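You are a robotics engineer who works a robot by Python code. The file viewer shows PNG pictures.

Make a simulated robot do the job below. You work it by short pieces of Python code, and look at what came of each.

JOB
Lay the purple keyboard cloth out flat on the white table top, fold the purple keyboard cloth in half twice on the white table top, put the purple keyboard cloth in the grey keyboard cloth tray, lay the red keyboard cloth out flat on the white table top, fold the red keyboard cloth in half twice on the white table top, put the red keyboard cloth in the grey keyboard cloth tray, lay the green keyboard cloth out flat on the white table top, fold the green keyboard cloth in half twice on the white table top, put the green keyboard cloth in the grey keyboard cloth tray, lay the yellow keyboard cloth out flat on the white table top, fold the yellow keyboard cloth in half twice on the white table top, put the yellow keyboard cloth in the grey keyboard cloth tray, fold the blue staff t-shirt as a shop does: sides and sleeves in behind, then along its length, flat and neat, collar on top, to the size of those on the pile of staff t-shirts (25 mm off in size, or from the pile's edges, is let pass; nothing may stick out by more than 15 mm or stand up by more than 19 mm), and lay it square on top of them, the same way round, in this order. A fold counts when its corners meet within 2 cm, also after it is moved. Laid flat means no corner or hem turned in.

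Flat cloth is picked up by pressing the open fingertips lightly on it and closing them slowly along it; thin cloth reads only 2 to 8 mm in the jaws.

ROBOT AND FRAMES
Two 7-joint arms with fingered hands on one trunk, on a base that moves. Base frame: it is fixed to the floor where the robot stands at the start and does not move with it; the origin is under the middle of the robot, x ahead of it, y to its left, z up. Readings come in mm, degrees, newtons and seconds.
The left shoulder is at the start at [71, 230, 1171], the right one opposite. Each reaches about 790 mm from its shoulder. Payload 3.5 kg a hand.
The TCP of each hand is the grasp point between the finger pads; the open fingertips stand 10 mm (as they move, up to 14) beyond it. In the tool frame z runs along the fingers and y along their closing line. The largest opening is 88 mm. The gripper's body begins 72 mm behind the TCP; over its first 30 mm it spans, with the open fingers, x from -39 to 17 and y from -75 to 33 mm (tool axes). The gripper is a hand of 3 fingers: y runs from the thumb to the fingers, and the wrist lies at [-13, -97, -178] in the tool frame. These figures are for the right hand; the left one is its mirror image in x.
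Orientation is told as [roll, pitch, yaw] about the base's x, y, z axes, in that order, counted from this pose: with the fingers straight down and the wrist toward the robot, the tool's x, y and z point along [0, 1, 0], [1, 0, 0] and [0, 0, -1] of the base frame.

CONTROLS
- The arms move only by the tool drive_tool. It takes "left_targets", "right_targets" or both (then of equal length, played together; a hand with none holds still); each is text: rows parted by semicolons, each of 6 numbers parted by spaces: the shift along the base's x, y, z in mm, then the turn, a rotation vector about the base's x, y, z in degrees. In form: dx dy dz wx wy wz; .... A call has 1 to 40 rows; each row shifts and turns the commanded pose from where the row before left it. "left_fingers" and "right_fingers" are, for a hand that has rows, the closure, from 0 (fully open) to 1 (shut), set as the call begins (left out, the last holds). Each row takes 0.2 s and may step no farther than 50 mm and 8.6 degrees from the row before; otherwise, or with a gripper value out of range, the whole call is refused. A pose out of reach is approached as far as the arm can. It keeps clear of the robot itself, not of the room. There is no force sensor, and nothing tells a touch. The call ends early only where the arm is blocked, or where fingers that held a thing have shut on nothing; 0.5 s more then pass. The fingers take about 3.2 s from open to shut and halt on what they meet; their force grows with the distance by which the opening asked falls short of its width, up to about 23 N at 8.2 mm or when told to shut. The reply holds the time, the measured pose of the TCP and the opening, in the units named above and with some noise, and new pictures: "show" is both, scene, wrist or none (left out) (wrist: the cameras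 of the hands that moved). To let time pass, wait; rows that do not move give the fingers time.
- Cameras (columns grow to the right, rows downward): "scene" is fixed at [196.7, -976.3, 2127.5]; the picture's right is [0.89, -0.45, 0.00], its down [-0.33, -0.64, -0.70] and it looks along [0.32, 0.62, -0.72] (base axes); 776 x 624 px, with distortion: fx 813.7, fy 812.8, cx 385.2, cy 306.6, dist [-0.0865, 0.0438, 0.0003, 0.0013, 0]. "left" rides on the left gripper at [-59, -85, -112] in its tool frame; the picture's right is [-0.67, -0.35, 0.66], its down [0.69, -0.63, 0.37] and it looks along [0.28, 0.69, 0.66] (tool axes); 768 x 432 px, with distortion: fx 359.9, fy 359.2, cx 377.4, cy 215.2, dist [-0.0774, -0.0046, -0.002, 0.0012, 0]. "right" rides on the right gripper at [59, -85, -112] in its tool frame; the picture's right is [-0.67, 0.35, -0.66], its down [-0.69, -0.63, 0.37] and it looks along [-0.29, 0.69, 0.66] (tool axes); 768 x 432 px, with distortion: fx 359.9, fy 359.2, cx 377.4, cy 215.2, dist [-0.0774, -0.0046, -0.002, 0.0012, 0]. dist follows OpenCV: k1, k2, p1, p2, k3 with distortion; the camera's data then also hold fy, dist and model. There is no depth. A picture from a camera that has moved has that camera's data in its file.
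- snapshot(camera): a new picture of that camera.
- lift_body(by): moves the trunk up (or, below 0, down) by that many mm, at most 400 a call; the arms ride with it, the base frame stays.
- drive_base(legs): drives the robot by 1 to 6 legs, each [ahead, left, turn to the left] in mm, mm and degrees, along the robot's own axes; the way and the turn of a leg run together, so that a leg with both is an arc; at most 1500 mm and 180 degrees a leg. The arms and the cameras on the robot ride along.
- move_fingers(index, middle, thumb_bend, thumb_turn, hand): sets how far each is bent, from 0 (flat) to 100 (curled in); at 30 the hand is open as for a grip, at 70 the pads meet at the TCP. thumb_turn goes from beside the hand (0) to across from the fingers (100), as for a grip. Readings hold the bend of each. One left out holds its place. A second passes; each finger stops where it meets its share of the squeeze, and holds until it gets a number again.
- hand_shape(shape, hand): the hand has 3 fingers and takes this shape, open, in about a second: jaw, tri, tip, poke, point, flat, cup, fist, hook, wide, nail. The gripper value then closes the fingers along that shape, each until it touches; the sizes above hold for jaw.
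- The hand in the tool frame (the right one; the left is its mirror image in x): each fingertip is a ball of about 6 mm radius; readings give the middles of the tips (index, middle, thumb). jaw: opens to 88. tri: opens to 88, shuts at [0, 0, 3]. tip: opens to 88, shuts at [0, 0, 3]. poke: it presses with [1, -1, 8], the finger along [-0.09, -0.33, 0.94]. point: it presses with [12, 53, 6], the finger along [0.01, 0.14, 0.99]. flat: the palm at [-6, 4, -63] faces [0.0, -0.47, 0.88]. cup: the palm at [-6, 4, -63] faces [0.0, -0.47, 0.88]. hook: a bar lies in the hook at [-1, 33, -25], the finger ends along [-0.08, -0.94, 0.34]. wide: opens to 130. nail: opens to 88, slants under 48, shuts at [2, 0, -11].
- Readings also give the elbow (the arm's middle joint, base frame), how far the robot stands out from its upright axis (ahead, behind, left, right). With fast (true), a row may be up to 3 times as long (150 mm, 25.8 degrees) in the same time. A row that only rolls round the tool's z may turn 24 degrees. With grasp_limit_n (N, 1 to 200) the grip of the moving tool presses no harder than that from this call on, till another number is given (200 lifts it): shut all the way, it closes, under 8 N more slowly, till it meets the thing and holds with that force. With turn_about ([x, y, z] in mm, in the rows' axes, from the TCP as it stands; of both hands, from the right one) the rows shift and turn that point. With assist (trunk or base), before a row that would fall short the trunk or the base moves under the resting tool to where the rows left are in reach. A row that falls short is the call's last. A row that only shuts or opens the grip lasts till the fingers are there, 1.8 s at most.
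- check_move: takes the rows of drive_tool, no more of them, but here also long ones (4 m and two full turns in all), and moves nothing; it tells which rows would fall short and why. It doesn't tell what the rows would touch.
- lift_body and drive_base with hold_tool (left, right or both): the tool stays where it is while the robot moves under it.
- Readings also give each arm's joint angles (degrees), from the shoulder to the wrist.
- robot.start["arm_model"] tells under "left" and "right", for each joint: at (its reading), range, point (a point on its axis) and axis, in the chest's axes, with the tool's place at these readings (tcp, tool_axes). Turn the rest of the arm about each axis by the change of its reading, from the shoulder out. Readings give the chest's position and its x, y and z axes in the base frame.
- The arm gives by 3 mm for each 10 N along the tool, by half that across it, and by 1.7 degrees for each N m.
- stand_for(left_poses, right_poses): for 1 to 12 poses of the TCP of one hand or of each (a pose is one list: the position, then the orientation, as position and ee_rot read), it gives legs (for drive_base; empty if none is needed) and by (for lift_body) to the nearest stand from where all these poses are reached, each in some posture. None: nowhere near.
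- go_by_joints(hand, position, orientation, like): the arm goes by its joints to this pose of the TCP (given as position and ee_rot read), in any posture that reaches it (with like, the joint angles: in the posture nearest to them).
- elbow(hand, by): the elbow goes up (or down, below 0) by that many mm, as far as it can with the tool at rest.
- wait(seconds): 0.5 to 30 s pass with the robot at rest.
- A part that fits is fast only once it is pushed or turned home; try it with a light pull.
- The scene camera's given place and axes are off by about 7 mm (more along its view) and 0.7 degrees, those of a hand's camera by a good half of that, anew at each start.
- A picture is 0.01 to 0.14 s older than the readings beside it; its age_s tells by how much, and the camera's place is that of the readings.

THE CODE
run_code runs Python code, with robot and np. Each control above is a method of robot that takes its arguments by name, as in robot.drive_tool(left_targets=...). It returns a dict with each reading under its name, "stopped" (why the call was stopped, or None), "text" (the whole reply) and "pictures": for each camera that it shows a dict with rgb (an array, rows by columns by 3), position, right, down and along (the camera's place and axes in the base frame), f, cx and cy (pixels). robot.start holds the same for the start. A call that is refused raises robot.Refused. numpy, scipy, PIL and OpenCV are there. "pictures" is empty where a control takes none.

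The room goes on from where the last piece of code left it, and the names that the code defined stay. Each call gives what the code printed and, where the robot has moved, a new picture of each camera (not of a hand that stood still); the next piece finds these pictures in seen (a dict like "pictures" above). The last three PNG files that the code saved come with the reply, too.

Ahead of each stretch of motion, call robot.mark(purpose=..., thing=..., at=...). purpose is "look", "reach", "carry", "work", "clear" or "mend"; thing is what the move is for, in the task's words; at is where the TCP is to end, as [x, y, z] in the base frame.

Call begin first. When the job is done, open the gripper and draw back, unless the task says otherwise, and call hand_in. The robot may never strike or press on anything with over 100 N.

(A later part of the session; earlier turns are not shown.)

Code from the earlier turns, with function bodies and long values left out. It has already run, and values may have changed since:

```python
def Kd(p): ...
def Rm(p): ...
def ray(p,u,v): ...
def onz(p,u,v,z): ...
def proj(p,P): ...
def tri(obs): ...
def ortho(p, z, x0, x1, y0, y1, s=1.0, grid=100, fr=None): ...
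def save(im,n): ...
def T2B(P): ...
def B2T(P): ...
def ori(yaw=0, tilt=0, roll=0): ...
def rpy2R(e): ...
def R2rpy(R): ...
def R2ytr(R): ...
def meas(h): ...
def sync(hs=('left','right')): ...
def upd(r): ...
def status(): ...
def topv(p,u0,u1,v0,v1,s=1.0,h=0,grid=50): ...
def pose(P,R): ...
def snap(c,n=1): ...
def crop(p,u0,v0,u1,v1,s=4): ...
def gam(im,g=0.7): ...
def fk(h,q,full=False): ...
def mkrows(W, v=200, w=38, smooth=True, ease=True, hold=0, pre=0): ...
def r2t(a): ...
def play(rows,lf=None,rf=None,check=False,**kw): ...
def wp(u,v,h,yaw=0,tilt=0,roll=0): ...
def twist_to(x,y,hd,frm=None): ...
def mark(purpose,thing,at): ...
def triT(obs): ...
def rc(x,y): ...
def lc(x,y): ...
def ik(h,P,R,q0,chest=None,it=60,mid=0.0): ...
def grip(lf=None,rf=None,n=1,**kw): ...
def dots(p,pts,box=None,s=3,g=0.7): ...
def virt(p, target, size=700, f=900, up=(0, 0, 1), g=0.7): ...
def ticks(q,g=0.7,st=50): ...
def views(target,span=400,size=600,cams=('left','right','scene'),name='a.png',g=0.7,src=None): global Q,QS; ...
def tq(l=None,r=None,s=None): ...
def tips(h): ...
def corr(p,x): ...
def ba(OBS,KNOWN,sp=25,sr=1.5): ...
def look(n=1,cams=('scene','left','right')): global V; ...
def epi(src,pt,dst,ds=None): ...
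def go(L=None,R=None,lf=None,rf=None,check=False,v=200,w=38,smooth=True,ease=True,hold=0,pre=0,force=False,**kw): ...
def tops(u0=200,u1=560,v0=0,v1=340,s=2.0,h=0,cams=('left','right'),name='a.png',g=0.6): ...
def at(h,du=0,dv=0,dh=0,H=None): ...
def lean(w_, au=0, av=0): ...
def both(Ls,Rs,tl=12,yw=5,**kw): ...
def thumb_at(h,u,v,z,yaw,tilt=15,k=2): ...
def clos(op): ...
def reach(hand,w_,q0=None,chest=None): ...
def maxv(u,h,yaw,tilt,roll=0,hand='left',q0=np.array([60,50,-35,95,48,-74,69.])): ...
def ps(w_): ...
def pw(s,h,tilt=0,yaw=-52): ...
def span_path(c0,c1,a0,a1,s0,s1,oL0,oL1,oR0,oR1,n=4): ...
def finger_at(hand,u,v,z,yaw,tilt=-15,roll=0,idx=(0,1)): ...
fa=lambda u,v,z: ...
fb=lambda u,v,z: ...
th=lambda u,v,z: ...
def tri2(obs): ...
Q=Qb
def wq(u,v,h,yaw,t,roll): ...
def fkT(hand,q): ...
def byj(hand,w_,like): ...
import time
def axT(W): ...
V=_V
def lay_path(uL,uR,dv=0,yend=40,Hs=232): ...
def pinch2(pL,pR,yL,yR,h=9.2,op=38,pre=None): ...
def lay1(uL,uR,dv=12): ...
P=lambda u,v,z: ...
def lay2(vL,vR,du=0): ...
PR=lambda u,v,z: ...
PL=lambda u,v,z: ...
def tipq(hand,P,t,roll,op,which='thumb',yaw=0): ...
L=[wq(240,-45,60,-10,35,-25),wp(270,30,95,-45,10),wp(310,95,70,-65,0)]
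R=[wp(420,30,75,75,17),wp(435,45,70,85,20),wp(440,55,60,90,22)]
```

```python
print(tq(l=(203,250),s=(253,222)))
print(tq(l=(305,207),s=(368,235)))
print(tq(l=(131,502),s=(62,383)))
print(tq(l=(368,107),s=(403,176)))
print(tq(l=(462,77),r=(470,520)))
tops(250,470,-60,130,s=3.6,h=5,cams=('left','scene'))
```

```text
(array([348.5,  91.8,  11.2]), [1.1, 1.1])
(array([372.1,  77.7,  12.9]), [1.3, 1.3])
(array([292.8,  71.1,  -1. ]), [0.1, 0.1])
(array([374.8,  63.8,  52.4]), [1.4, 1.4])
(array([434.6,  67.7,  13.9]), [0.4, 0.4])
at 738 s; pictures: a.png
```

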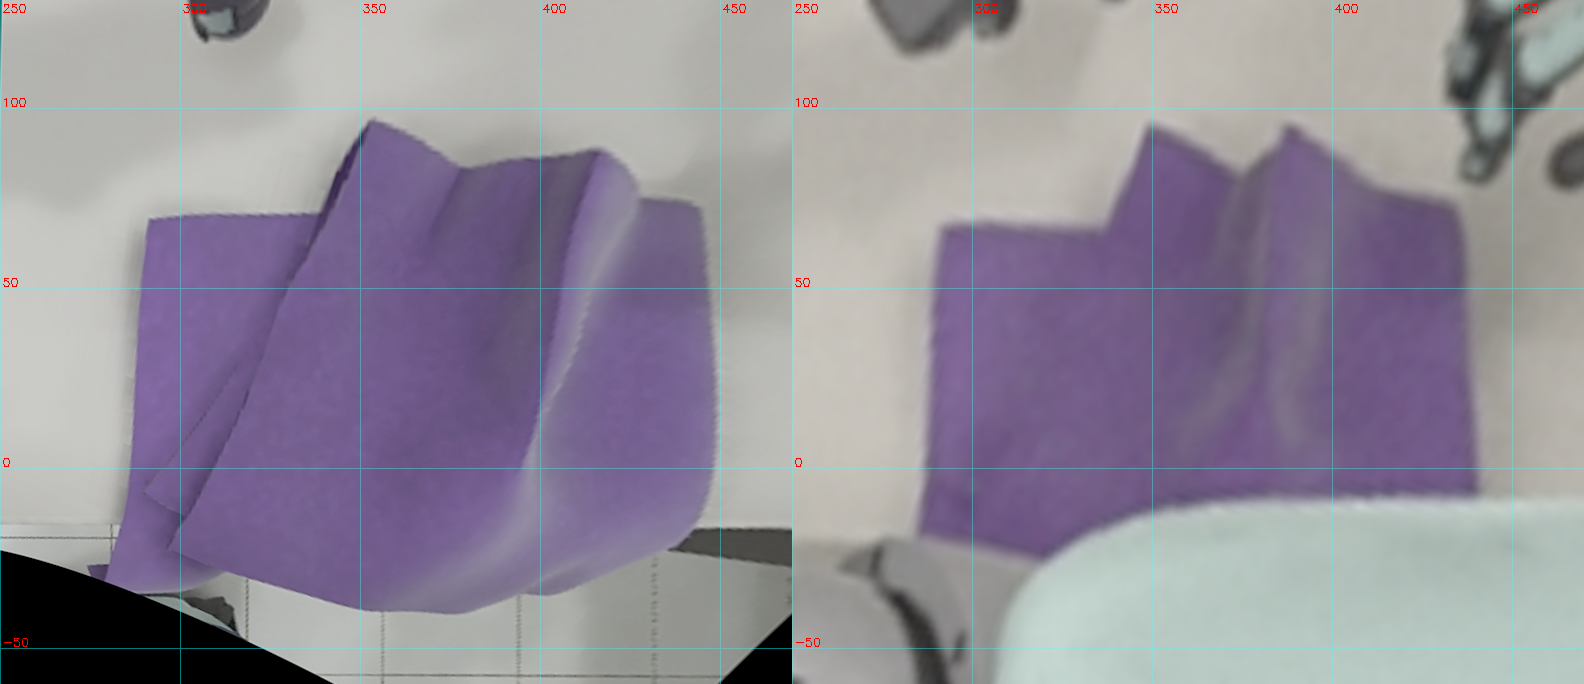

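```python
PRt=lambda z: finger_at('right',422,50,z,90,tilt=36,idx=(2,))
L=[wp(345,85,45,-35,-4),wp(354,83,25,-25,-4),wp(354,83,10.8,-25,-4)]
R=[PRt(40),PRt(20),PRt(8.3)]
if go(L=L,R=R,check=True):
    go(L=L,R=R,lf=clos(22),v=80,w=42); status()
    grip(lf=1.0); look(2)
    views((350,65,12),140,size=600,g=0.5,name='b.png')
    go(L=[wp(338,80,28,-18,-2)],v=40); look(3); status()
    views((350,55,12),160,size=600,g=0.5)
```

```text
7 rows: every row is in reach
left T [354.5  82.8  11.4] ytr [-25.3  -4.3  -0. ] open 22.2 err [ 0.5 -0.2  0.6] elbow [  93.3 -177.7  230. ] q [ 37.  12. -49.  75.  36. -70.  50.]
right T [412.7  49.2  19.6] ytr [90.4 35.9 -0.4] open 14.8 err [ 0.4 -0.3  0.7] elbow [ 670.9 -184.7  239. ] q [ 35.  23. -40.  50. 144. -76. -86.]
t 740.4 base [ 351.8 -401.1] -0.3 chest [ 352.9 -412.   467.2] bow 2.8 [-323.0, 132.0] stopped None
left T [337.8  80.2  28.1] ytr [-18.1  -2.1   0.1] open 0.0 err [-0.2  0.2  0.1] elbow [  82.3 -193.3  220. ] q [ 33.  13. -46.  83.  32. -76.  59.]
right T [412.1  49.5  20.4] ytr [90.3 35.9 -0.3] open 17.2 err [-0.2  0.   1.5] elbow [ 671.9 -184.5  239. ] q [ 35.  23. -40.  50. 144. -75. -86.]
t 743.5 base [ 351.8 -401.1] -0.3 chest [ 352.5 -411.8  467.1] bow 2.9 [-323.0, 132.0] stopped None
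at 744 s; pictures: scene, right, left, b.png, a.png
```

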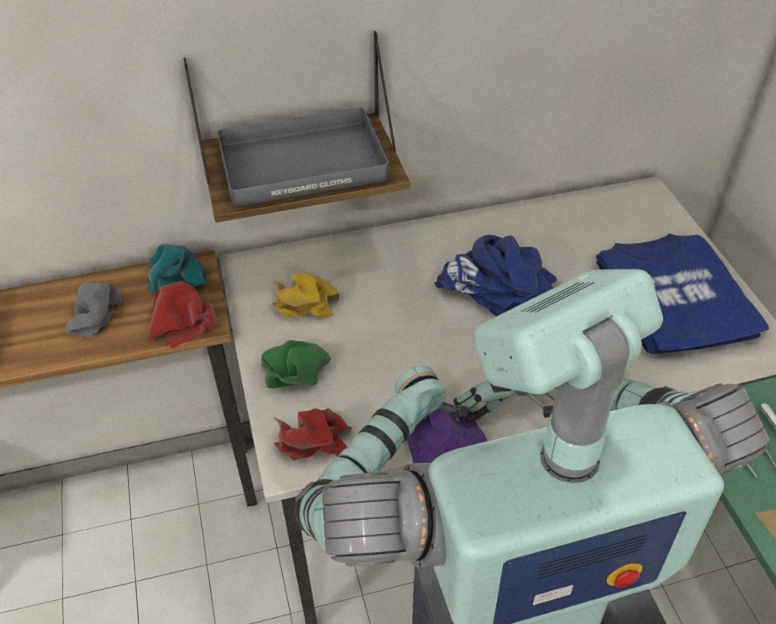

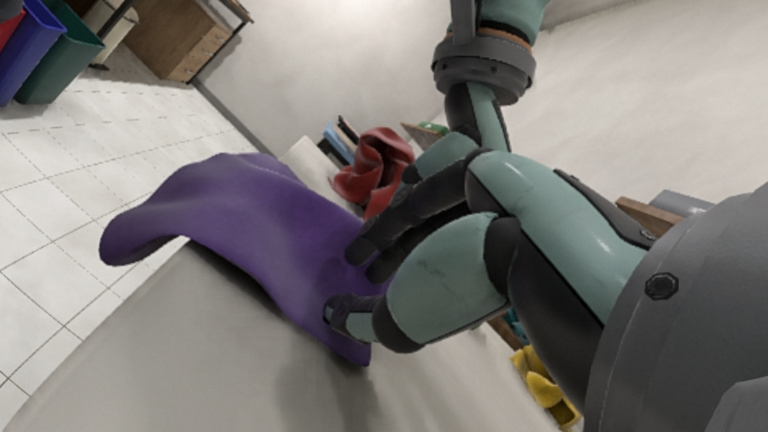

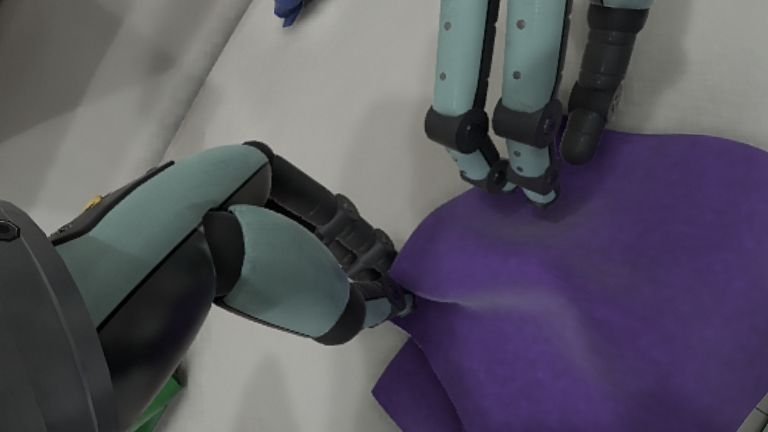

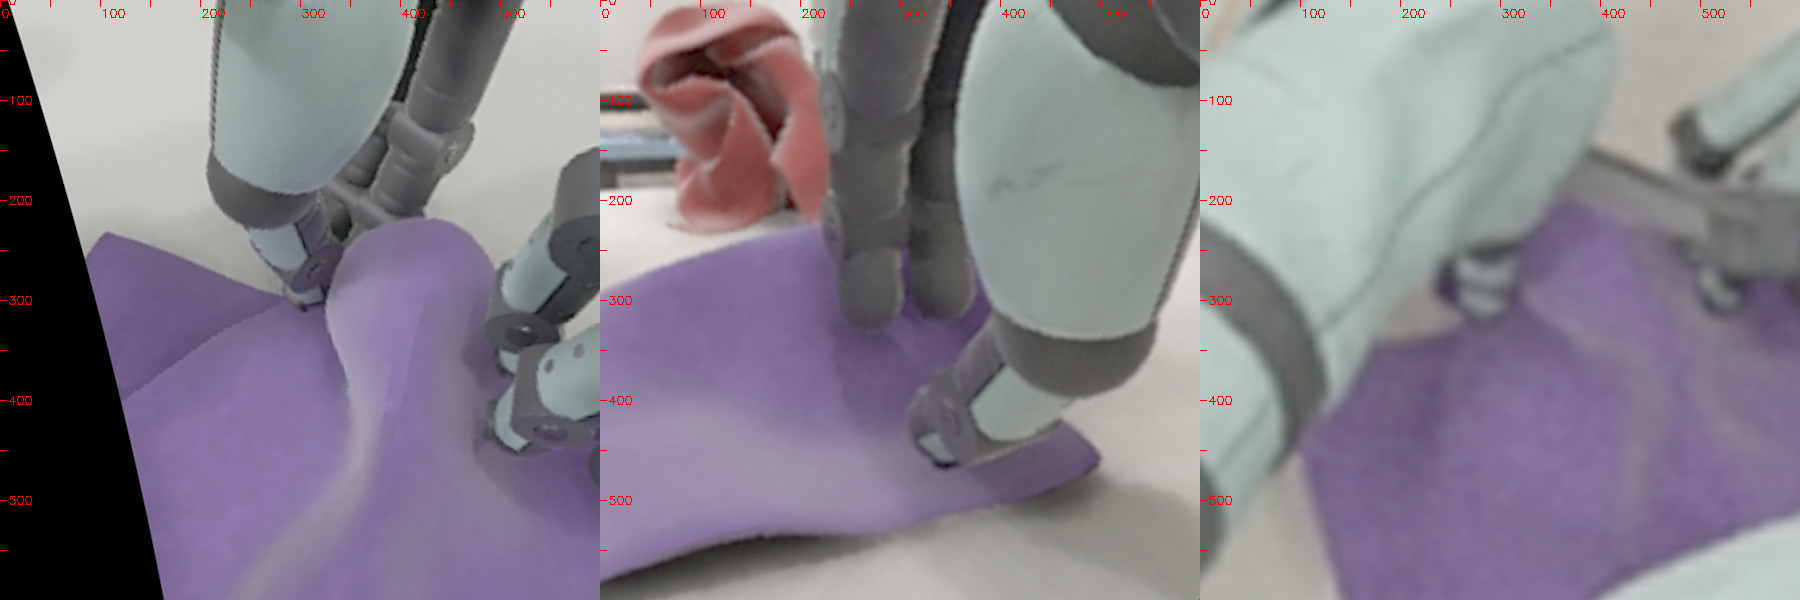

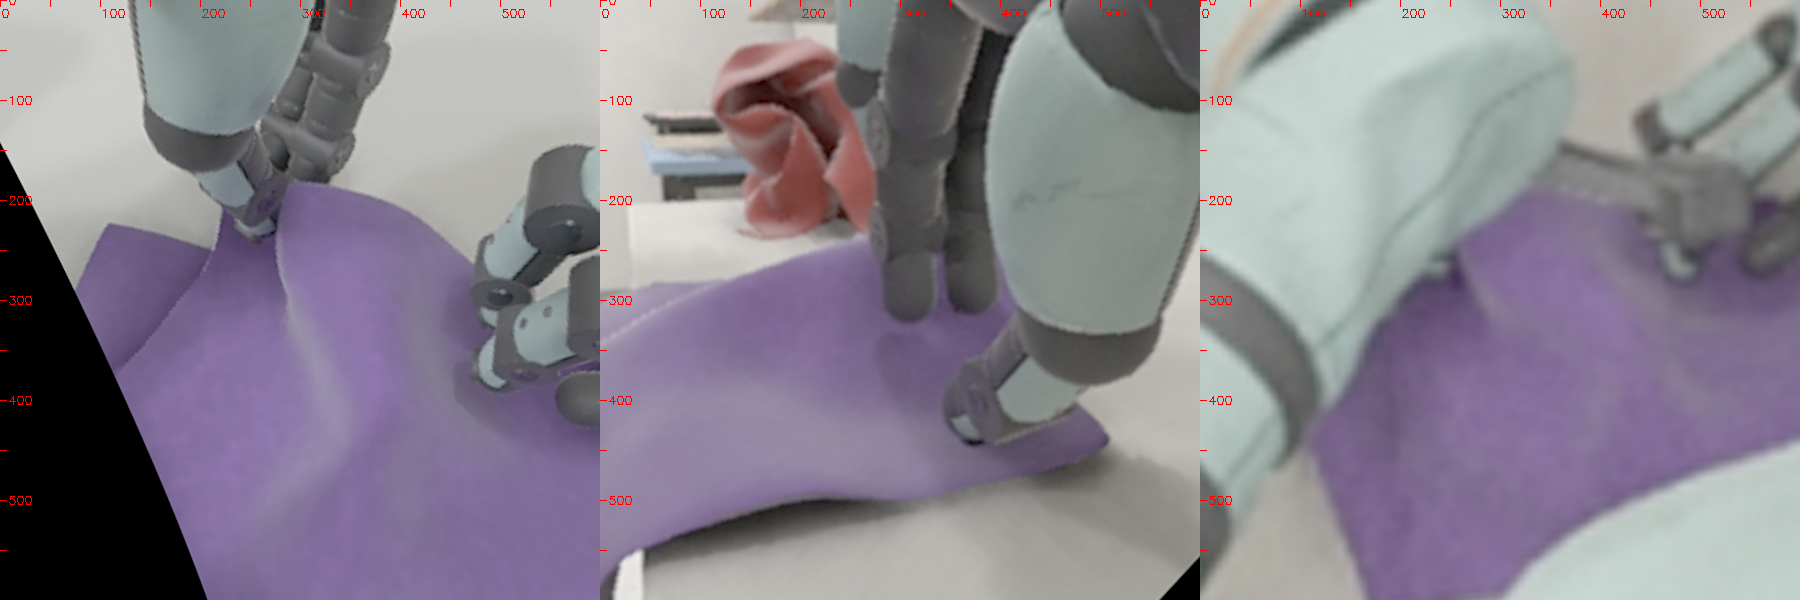

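```python
go(L=[wp(315,70,28,-15,-10),wp(299,62,24,-15,-15)],v=40); time.sleep(.3); look(3); status()
tops(250,470,-60,130,s=3.6,h=5,cams=('left','scene'))
views((300,10,5),160,size=600,g=0.5,name='b.png')
```

```text
left T [299.5  61.8  24. ] ytr [-15.  -15.2   0.1] open 0.0 err [ 0.5 -0.2  0. ] elbow [  77.7 -191.1  223. ] q [ 34.  14. -41.  82.  46. -91.  59.]
right T [412.   49.6  20.5] ytr [90.3 35.9 -0.3] open 15.7 err [-0.3  0.1  1.6] elbow [ 671.9 -184.5  239. ] q [ 35.  23. -40.  51. 144. -75. -86.]
t 745.3 base [ 351.8 -401.1] -0.3 chest [ 352.5 -411.8  467.1] bow 2.9 [-323.0, 132.0] stopped None
at 745 s; pictures: scene, left, a.png, b.png
```

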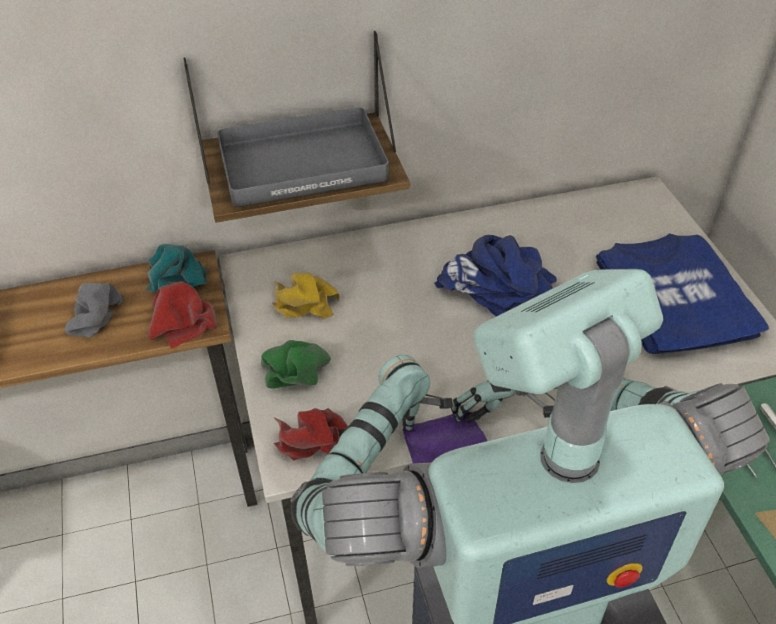

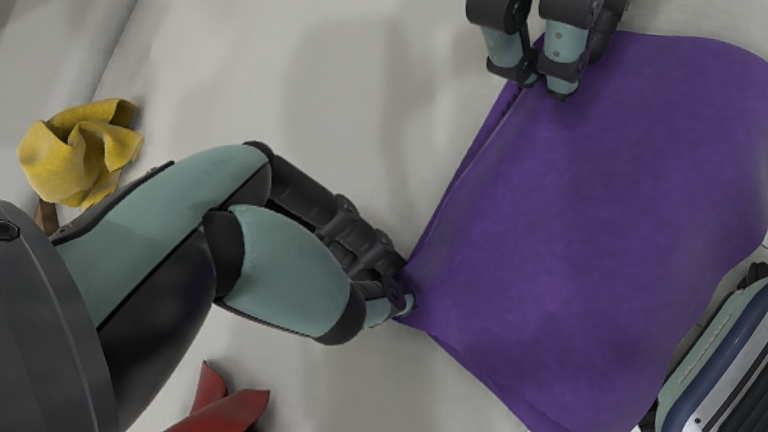

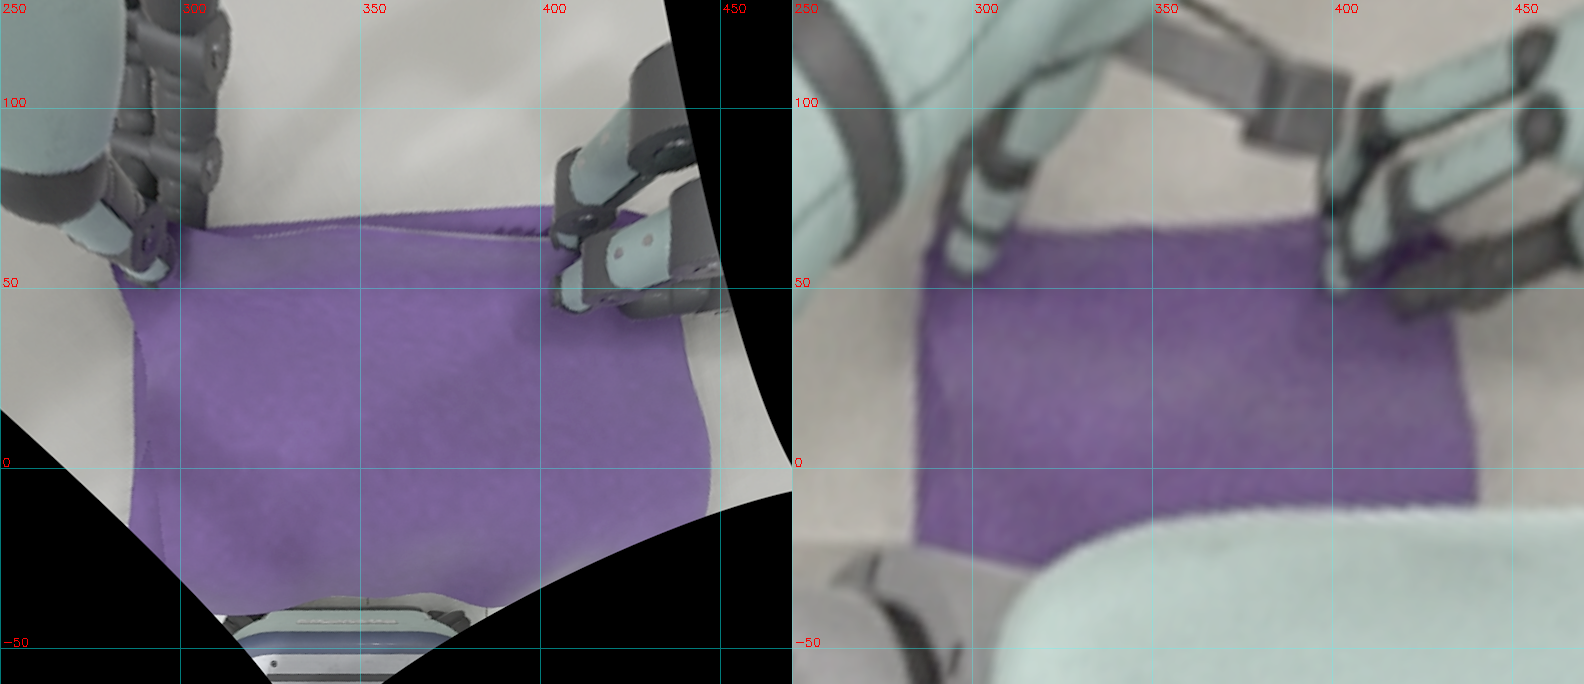

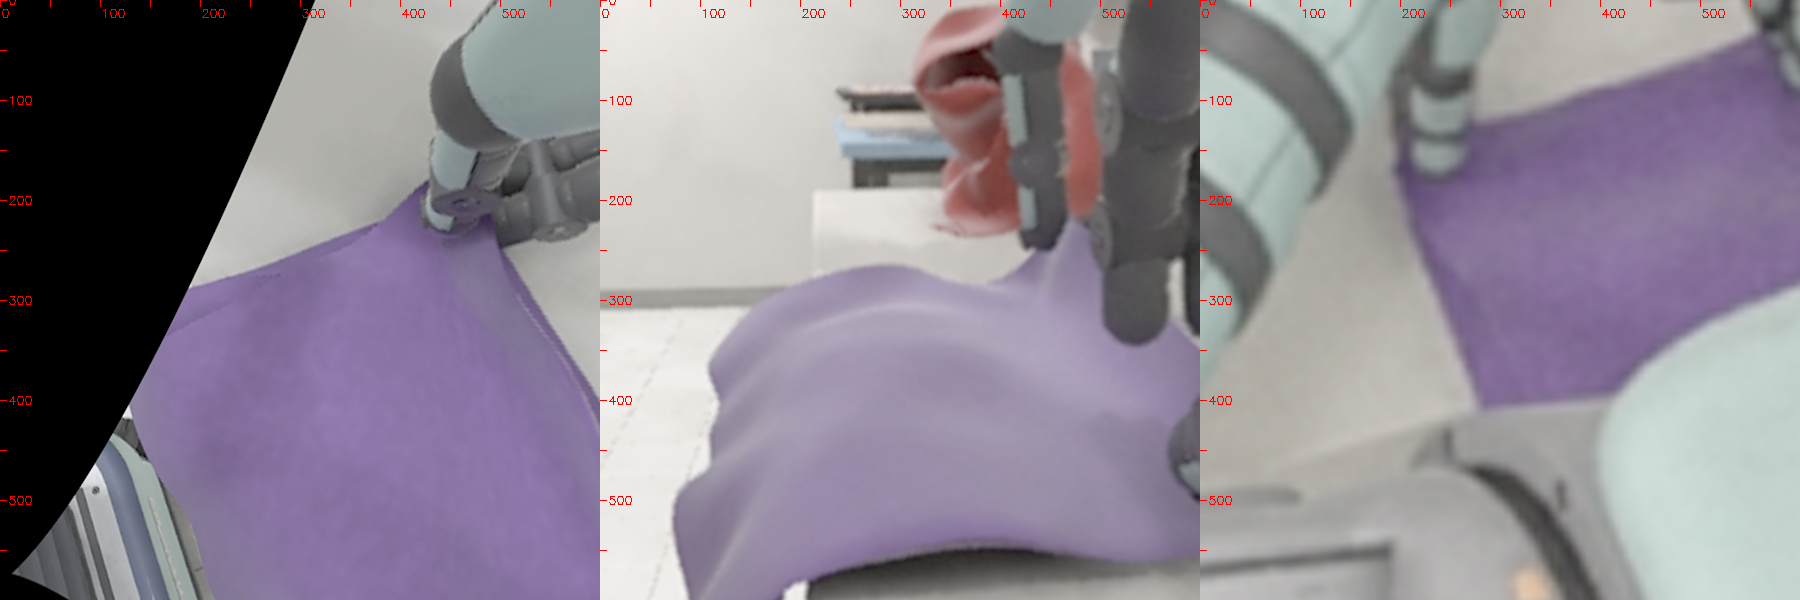

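```python
go(L=[wp(299,62,19,-15,-15)],v=30); grip(lf=clos(20))
mark('reach','overhanging edge of the folded purple keyboard cloth',(250,-50,0))
L=[wp(292,68,45,-20,-10),wp(255,10,85,-35,15),wq(230,-45,40,0,45,-35),wq(240,-50,-2,0,52,-35)]
if go(L=L,check=True):
    go(L=L[:1],v=80); go(L=L[1:],lf=clos(52),w=42); time.sleep(.3); look(4); status()
    views((300,-30,-8),110,size=700,g=0.5,cams=('left','right'))
    tops(250,470,-60,130,s=3.6,h=5,cams=('scene',),name='b.png')
```

```text
13 rows: every row is in reach
left T [240.  -50.6  -2.6] ytr [  0.   52.  -34.9] open 50.8 err [ 0.  -0.6 -0.6] elbow [  37.2 -432.5  179. ] q [-12.  17. -29.  80.  -6.  41.  14.]
right T [412.2  49.6  20.2] ytr [90.3 35.8 -0.3] open 17.9 err [-0.1  0.1  1.3] elbow [ 670.7 -183.7  239. ] q [ 35.  23. -40.  50. 144. -76. -86.]
t 750.8 base [ 351.8 -401.1] -0.3 chest [ 352.3 -412.8  467.1] bow 2.8 [-323.0, 132.0] stopped None
at 751 s; pictures: scene, left, a.png, b.png
```

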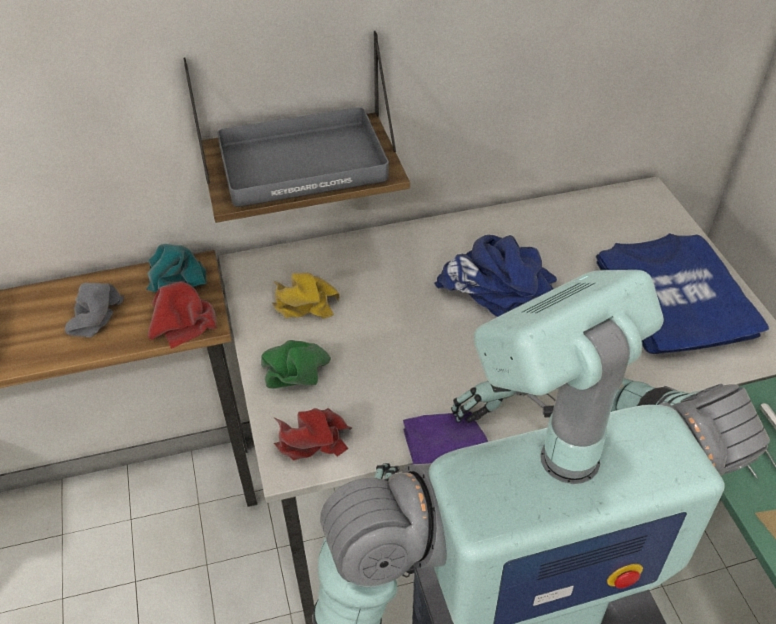

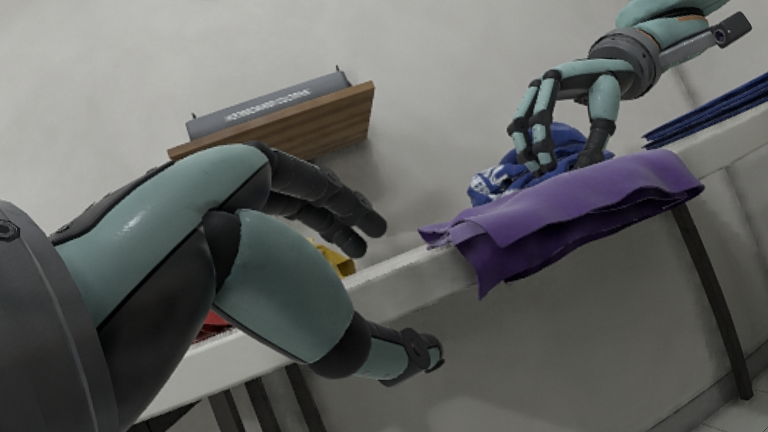

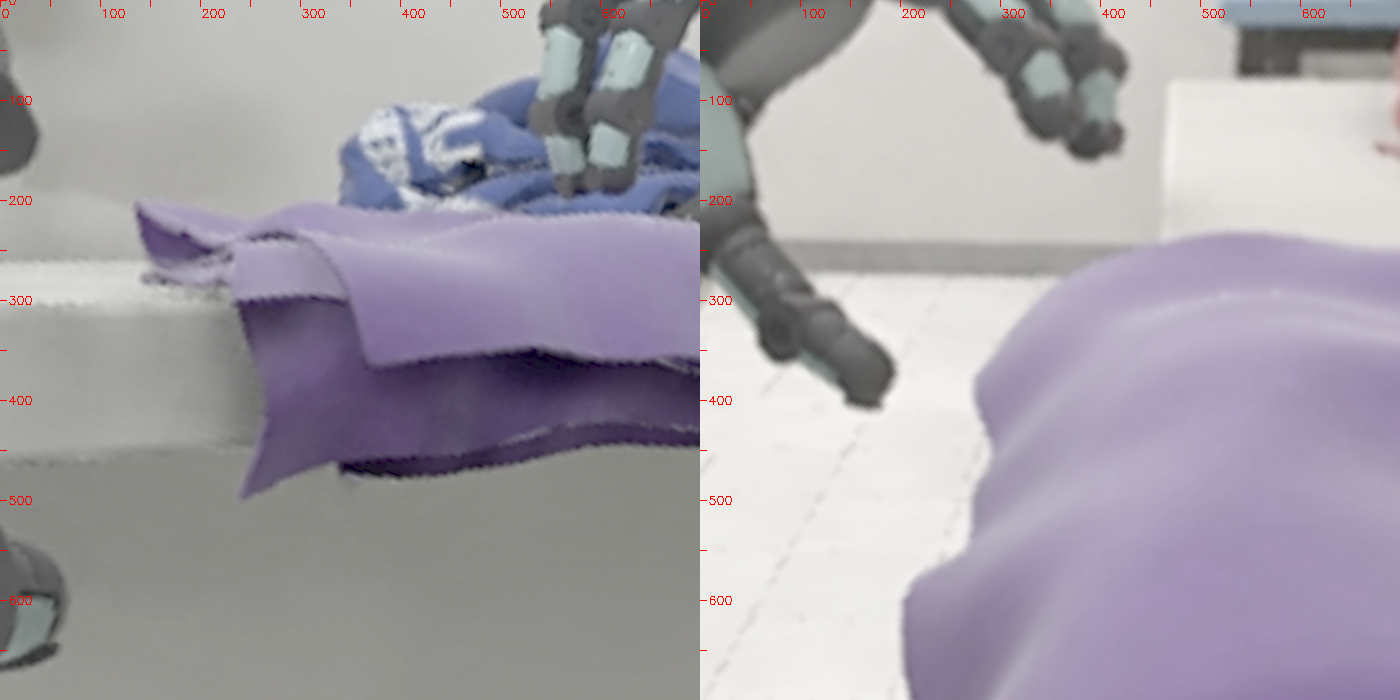

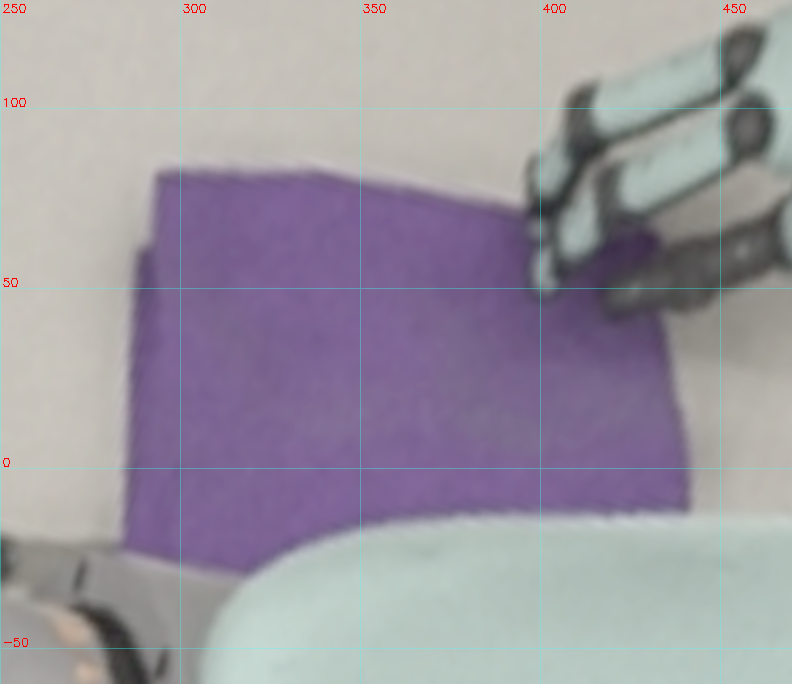

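```python
op=64
pth=[(275,-58,-48),(300,-40,-50),(307,-25,-44),(307,-30,-25),(307,-43,-9),(307,-47,-2)]
L=[tipq('left',p,70,-35,op) for p in pth]
if go(L=L,check=True):
    go(L=L[:3],lf=clos(op),v=70); look(1); views((300,-30,-12),110,size=600,g=0.5,cams=('left','right'),name='b.png')
    go(L=L[3:],v=40); look(3); status()
    views((300,-30,-3),110,size=700,g=0.5,cams=('left','right'))
```

```text
6 rows: left hand would fall short: row 4, 5, 6 (row 4: the arm would meet the robot's body; short by 39.0 mm and 0.0 degrees; the last pose is in reach with the trunk moved by -50.0 mm; with assist the robot looks for a place from which the rows are in reach)
at 751 s; pictures: scene
```

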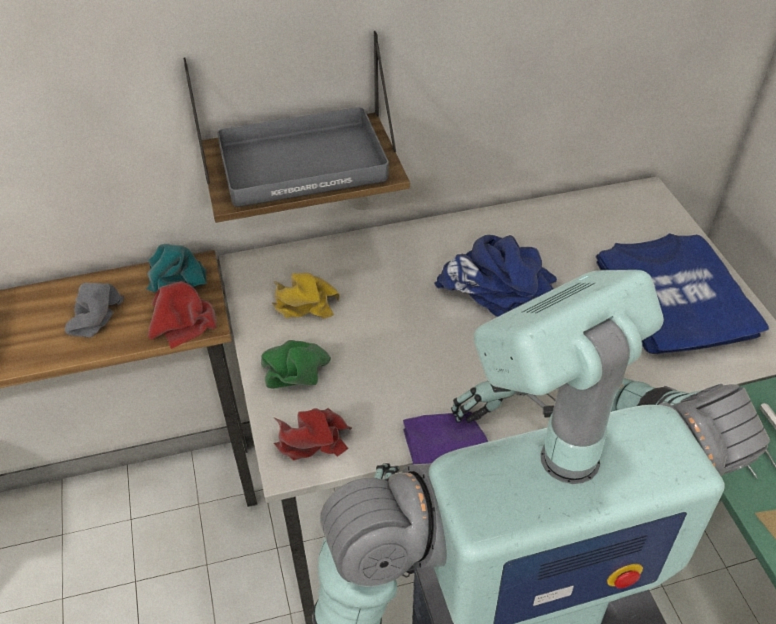

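```python
for t,ro in ((62,-45),(70,-50),(55,-40),(62,-40)):
    L=[tipq('left',p,t,ro,op) for p in pth]
    print(t,ro); go(L=L,check=True)
```

```text
62 -45
6 rows: every row is in reach
70 -50
7 rows: every row is in reach
55 -40
5 rows: every row is in reach
62 -40
5 rows: every row is in reach
at 751 s; pictures: scene
```

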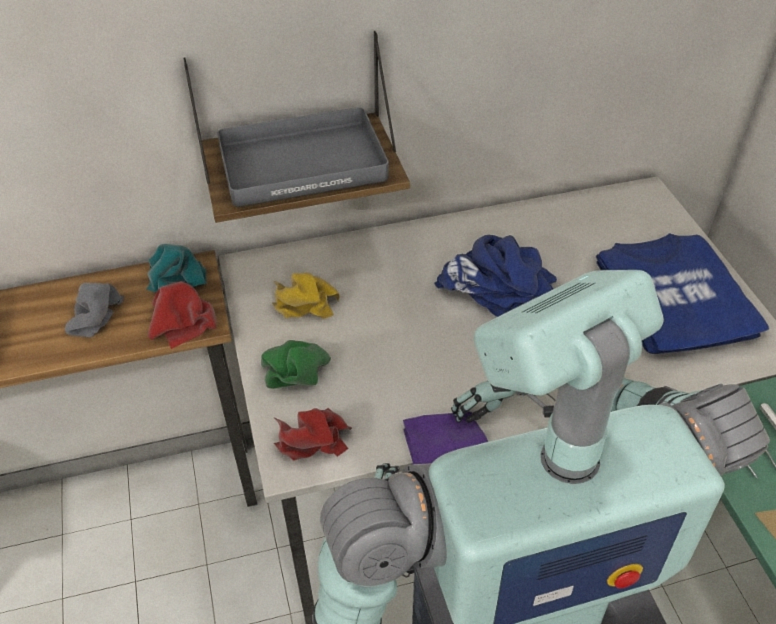

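```python
L=[tipq('left',p,62,-40,op) for p in pth]
go(L=L[:3],lf=clos(op),v=70); look(2); views((300,-30,-12),110,size=600,g=0.5,cams=('left','right'),name='b.png')
go(L=L[3:],v=40); look(3); status()
views((300,-30,-3),110,size=700,g=0.5,cams=('left','right'))
```

```text
left T [304.9 -31.4  33.4] ytr [ -0.2  61.7 -39.8] open 63.7 err [-0.2 -0.5  0.3] elbow [  65.5 -401.1  169. ] q [ -7.  12. -32.  76. -11.  48.   9.]
right T [412.1  49.4  20.5] ytr [90.3 35.8 -0.4] open 16.7 err [-0.2 -0.1  1.6] elbow [ 671.7 -183.5  239. ] q [ 35.  23. -40.  50. 144. -76. -86.]
t 755.0 base [ 351.8 -401.1] -0.3 chest [ 352.4 -412.9  467.1] bow 2.8 [-323.0, 132.0] stopped None
at 755 s; pictures: scene, left, b.png, a.png
```

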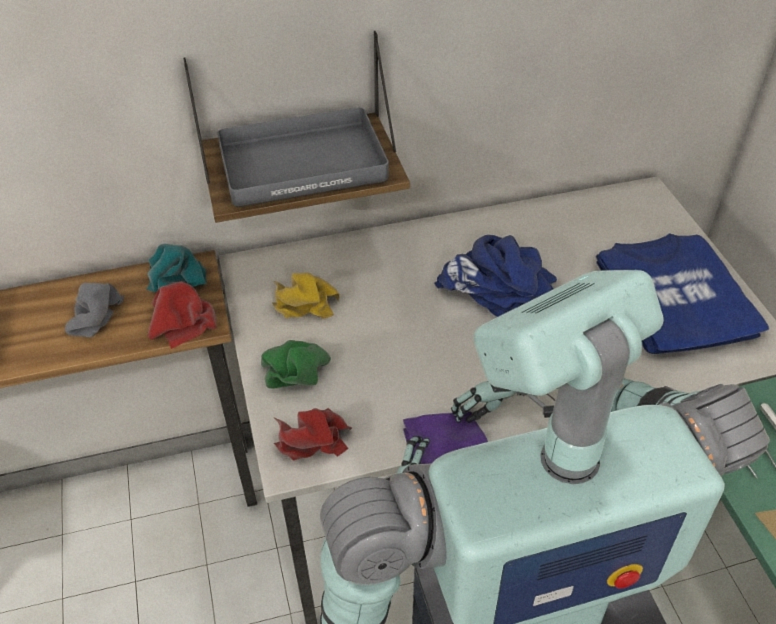

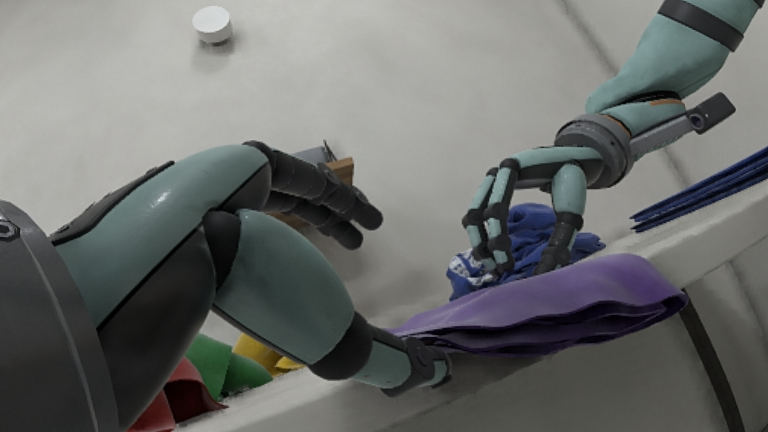

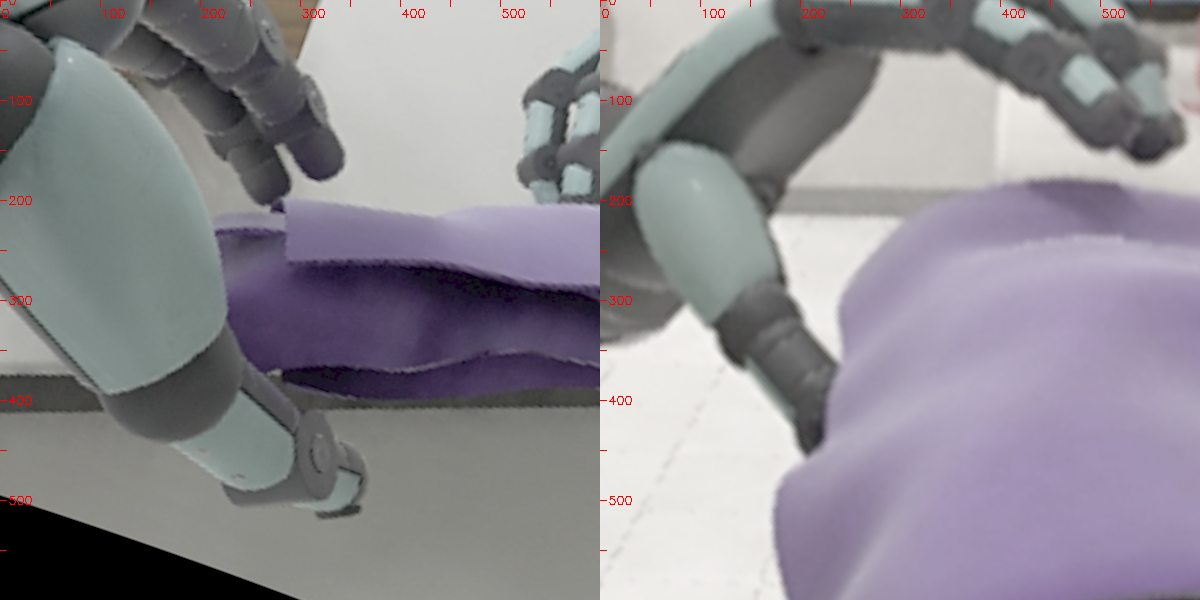

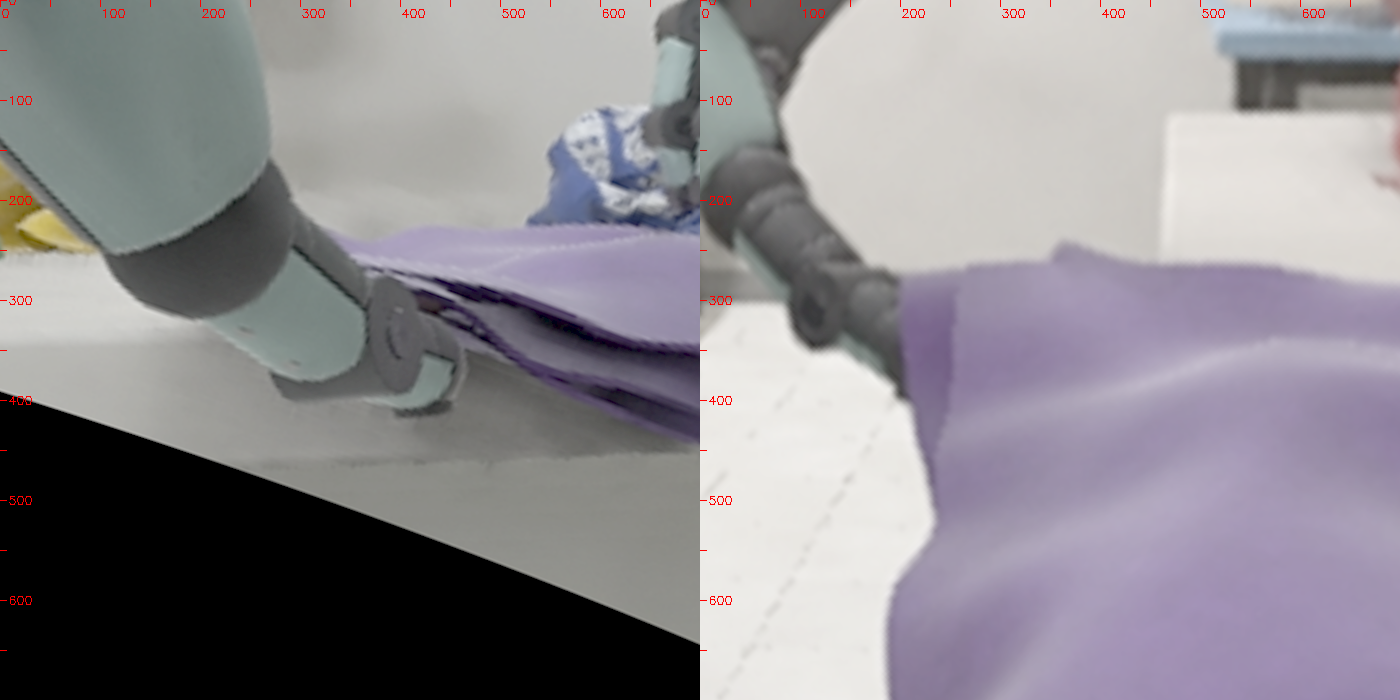

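```python
import copy
Vr=copy.deepcopy(V); Qr=copy.deepcopy(Q)
print(type(Q),Q.keys() if isinstance(Q,dict) else None)
mark('mend','lagging corner of the folded purple keyboard cloth',(290,-29,6))
L=[tipq('left',p,62,-40,op) for p in [(307,-43,-10),(305,-34,-28),(290,-42,-48)]]+[tipq('left',(245,-58,-25),64,-52,40,'thumb'),tipq('left',(252,-50,6),65,-60,26,'mid')]
if go(L=L,check=True):
    go(L=L[:3],v=60); go(L=L[3:],lf=clos(26),v=60); grip(lf=clos(26)); look(4); status()
    views((292,-32,3),80,size=700,g=0.5,cams=('left','right'))
```

```text
<class 'dict'> dict_keys(['left', 'right'])
6 rows: every row is in reach
left T [248.8 -52.2   6.7] ytr [  0.3  65.  -60.2] open 25.0 err [-0.6 -0.9  0.1] elbow [  26.2 -330.6  179. ] q [  6.  20. -41.  52. -22.  86.  15.]
right T [412.1  49.5  20.5] ytr [90.3 35.8 -0.4] open 16.5 err [-0.2  0.   1.6] elbow [ 671.7 -183.5  239. ] q [ 35.  23. -40.  50. 144. -75. -86.]
t 758.7 base [ 351.8 -401.1] -0.3 chest [ 351.9 -412.8  467.1] bow 2.8 [-323.0, 132.0] stopped None
at 759 s; pictures: scene, left, a.png
```

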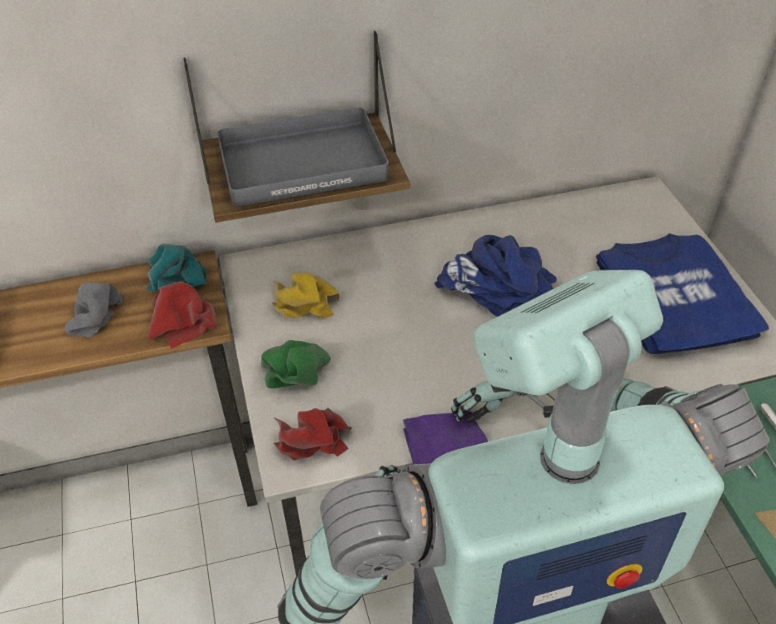

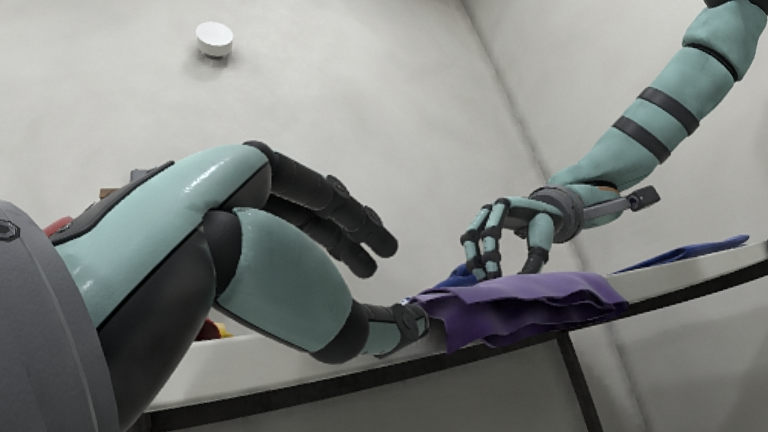

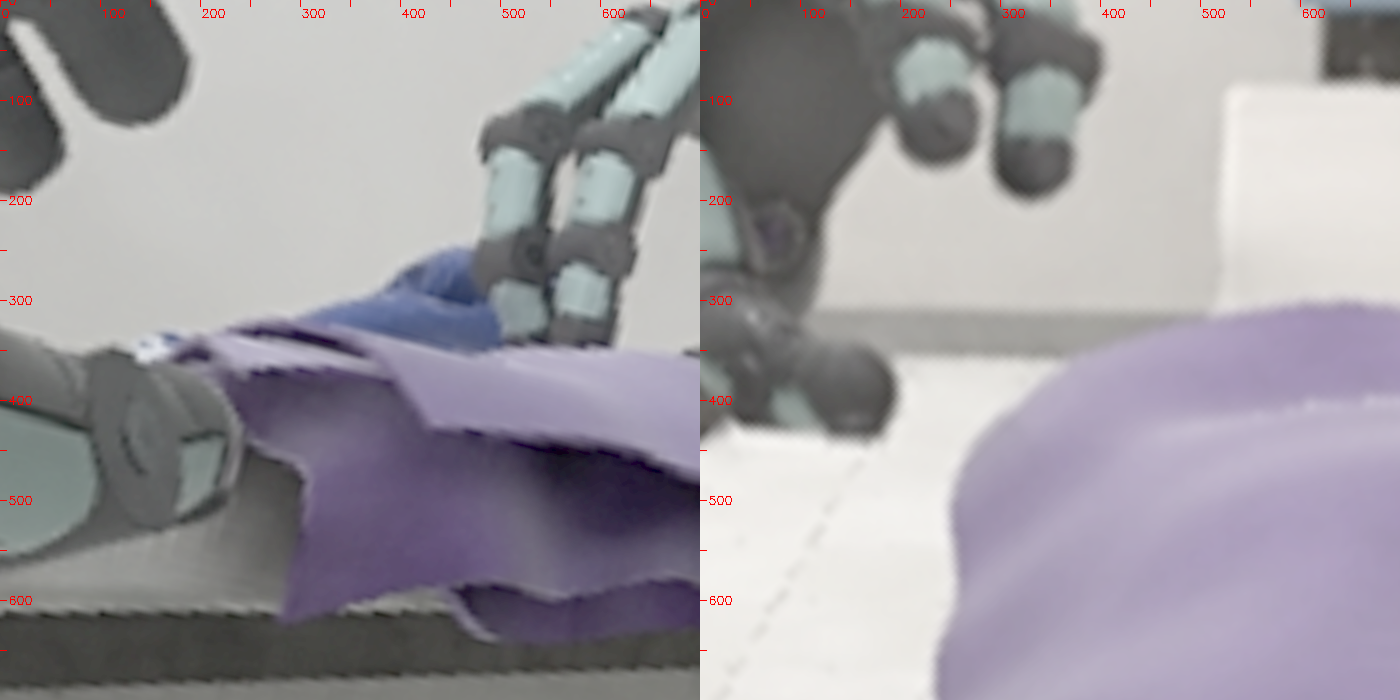

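```python
print(tri2([(Q['left'],(228,362)),(Qr['right'],(355,243))]))
print(tri2([(Q['left'],(437,428)),(Qr['right'],(255,272))]))
print(tri2([(Q['left'],(283,620)),(Qr['right'],(200,275))]))
views((287,-32,5),40,size=700,g=0.5,cams=('left',))
```

```text
(array([275.6, -31. ,   4.8]), [4.4, 4.4])
(array([291.1, -46.7,  -0.1]), [7.2, 7.2])
(array([257.6, -63.9, -14.3]), [13.4, 13.4])
at 759 s; pictures: a.png
```

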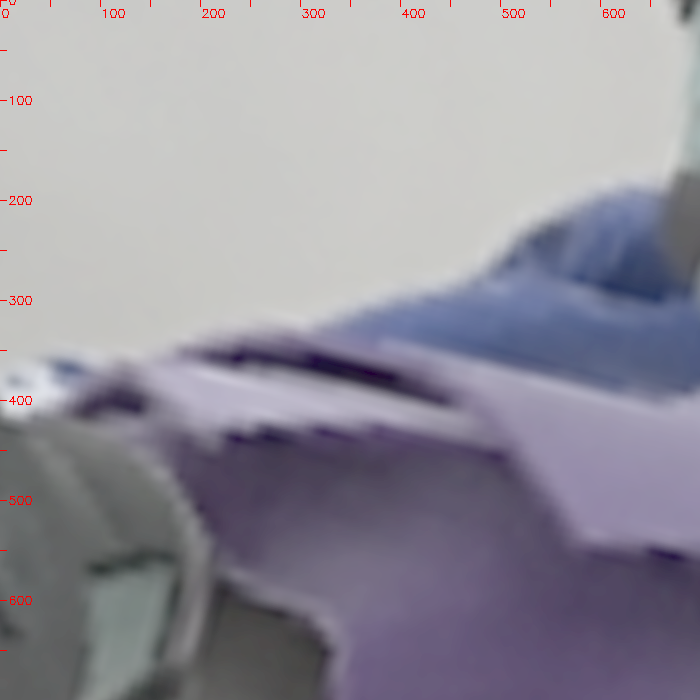

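```python
go(L=[tipq('left',(268,-42,-2),65,-60,20),tipq('left',(285,-32,-2),65,-60,20)],lf=clos(20),v=40); look(2)
views((290,-32,3),70,size=600,g=0.5,cams=('left','right'),name='b.png')
go(L=[tipq('left',(285,-30,0),65,-60,0)],lf=1.0,v=12,hold=3); grip(lf=1.0)
go(L=[tipq('left',(284,-41,5),65,-60,0)],v=20); look(3); status()
views((292,-35,3),90,size=600,g=0.5,cams=('left','right'))
tops(250,470,-60,130,s=3,h=5,cams=('scene',),name='c.png')
```

```text
left T [280.6 -39.6  11. ] ytr [  0.2  65.  -60.1] open 0.0 err [-0.8 -0.  -0.5] elbow [  42.8 -322.1  176. ] q [  8.  17. -41.  51. -21.  82.  15.]
right T [412.2  49.5  20.4] ytr [90.3 35.8 -0.4] open 16.6 err [-0.1  0.   1.5] elbow [ 671.7 -183.5  239. ] q [ 35.  23. -40.  50. 144. -75. -86.]
t 769.3 base [ 351.8 -401.1] -0.3 chest [ 352.2 -412.6  467.1] bow 2.8 [-323.0, 132.0] stopped None
at 769 s; pictures: scene, left, b.png, a.png, c.png
```

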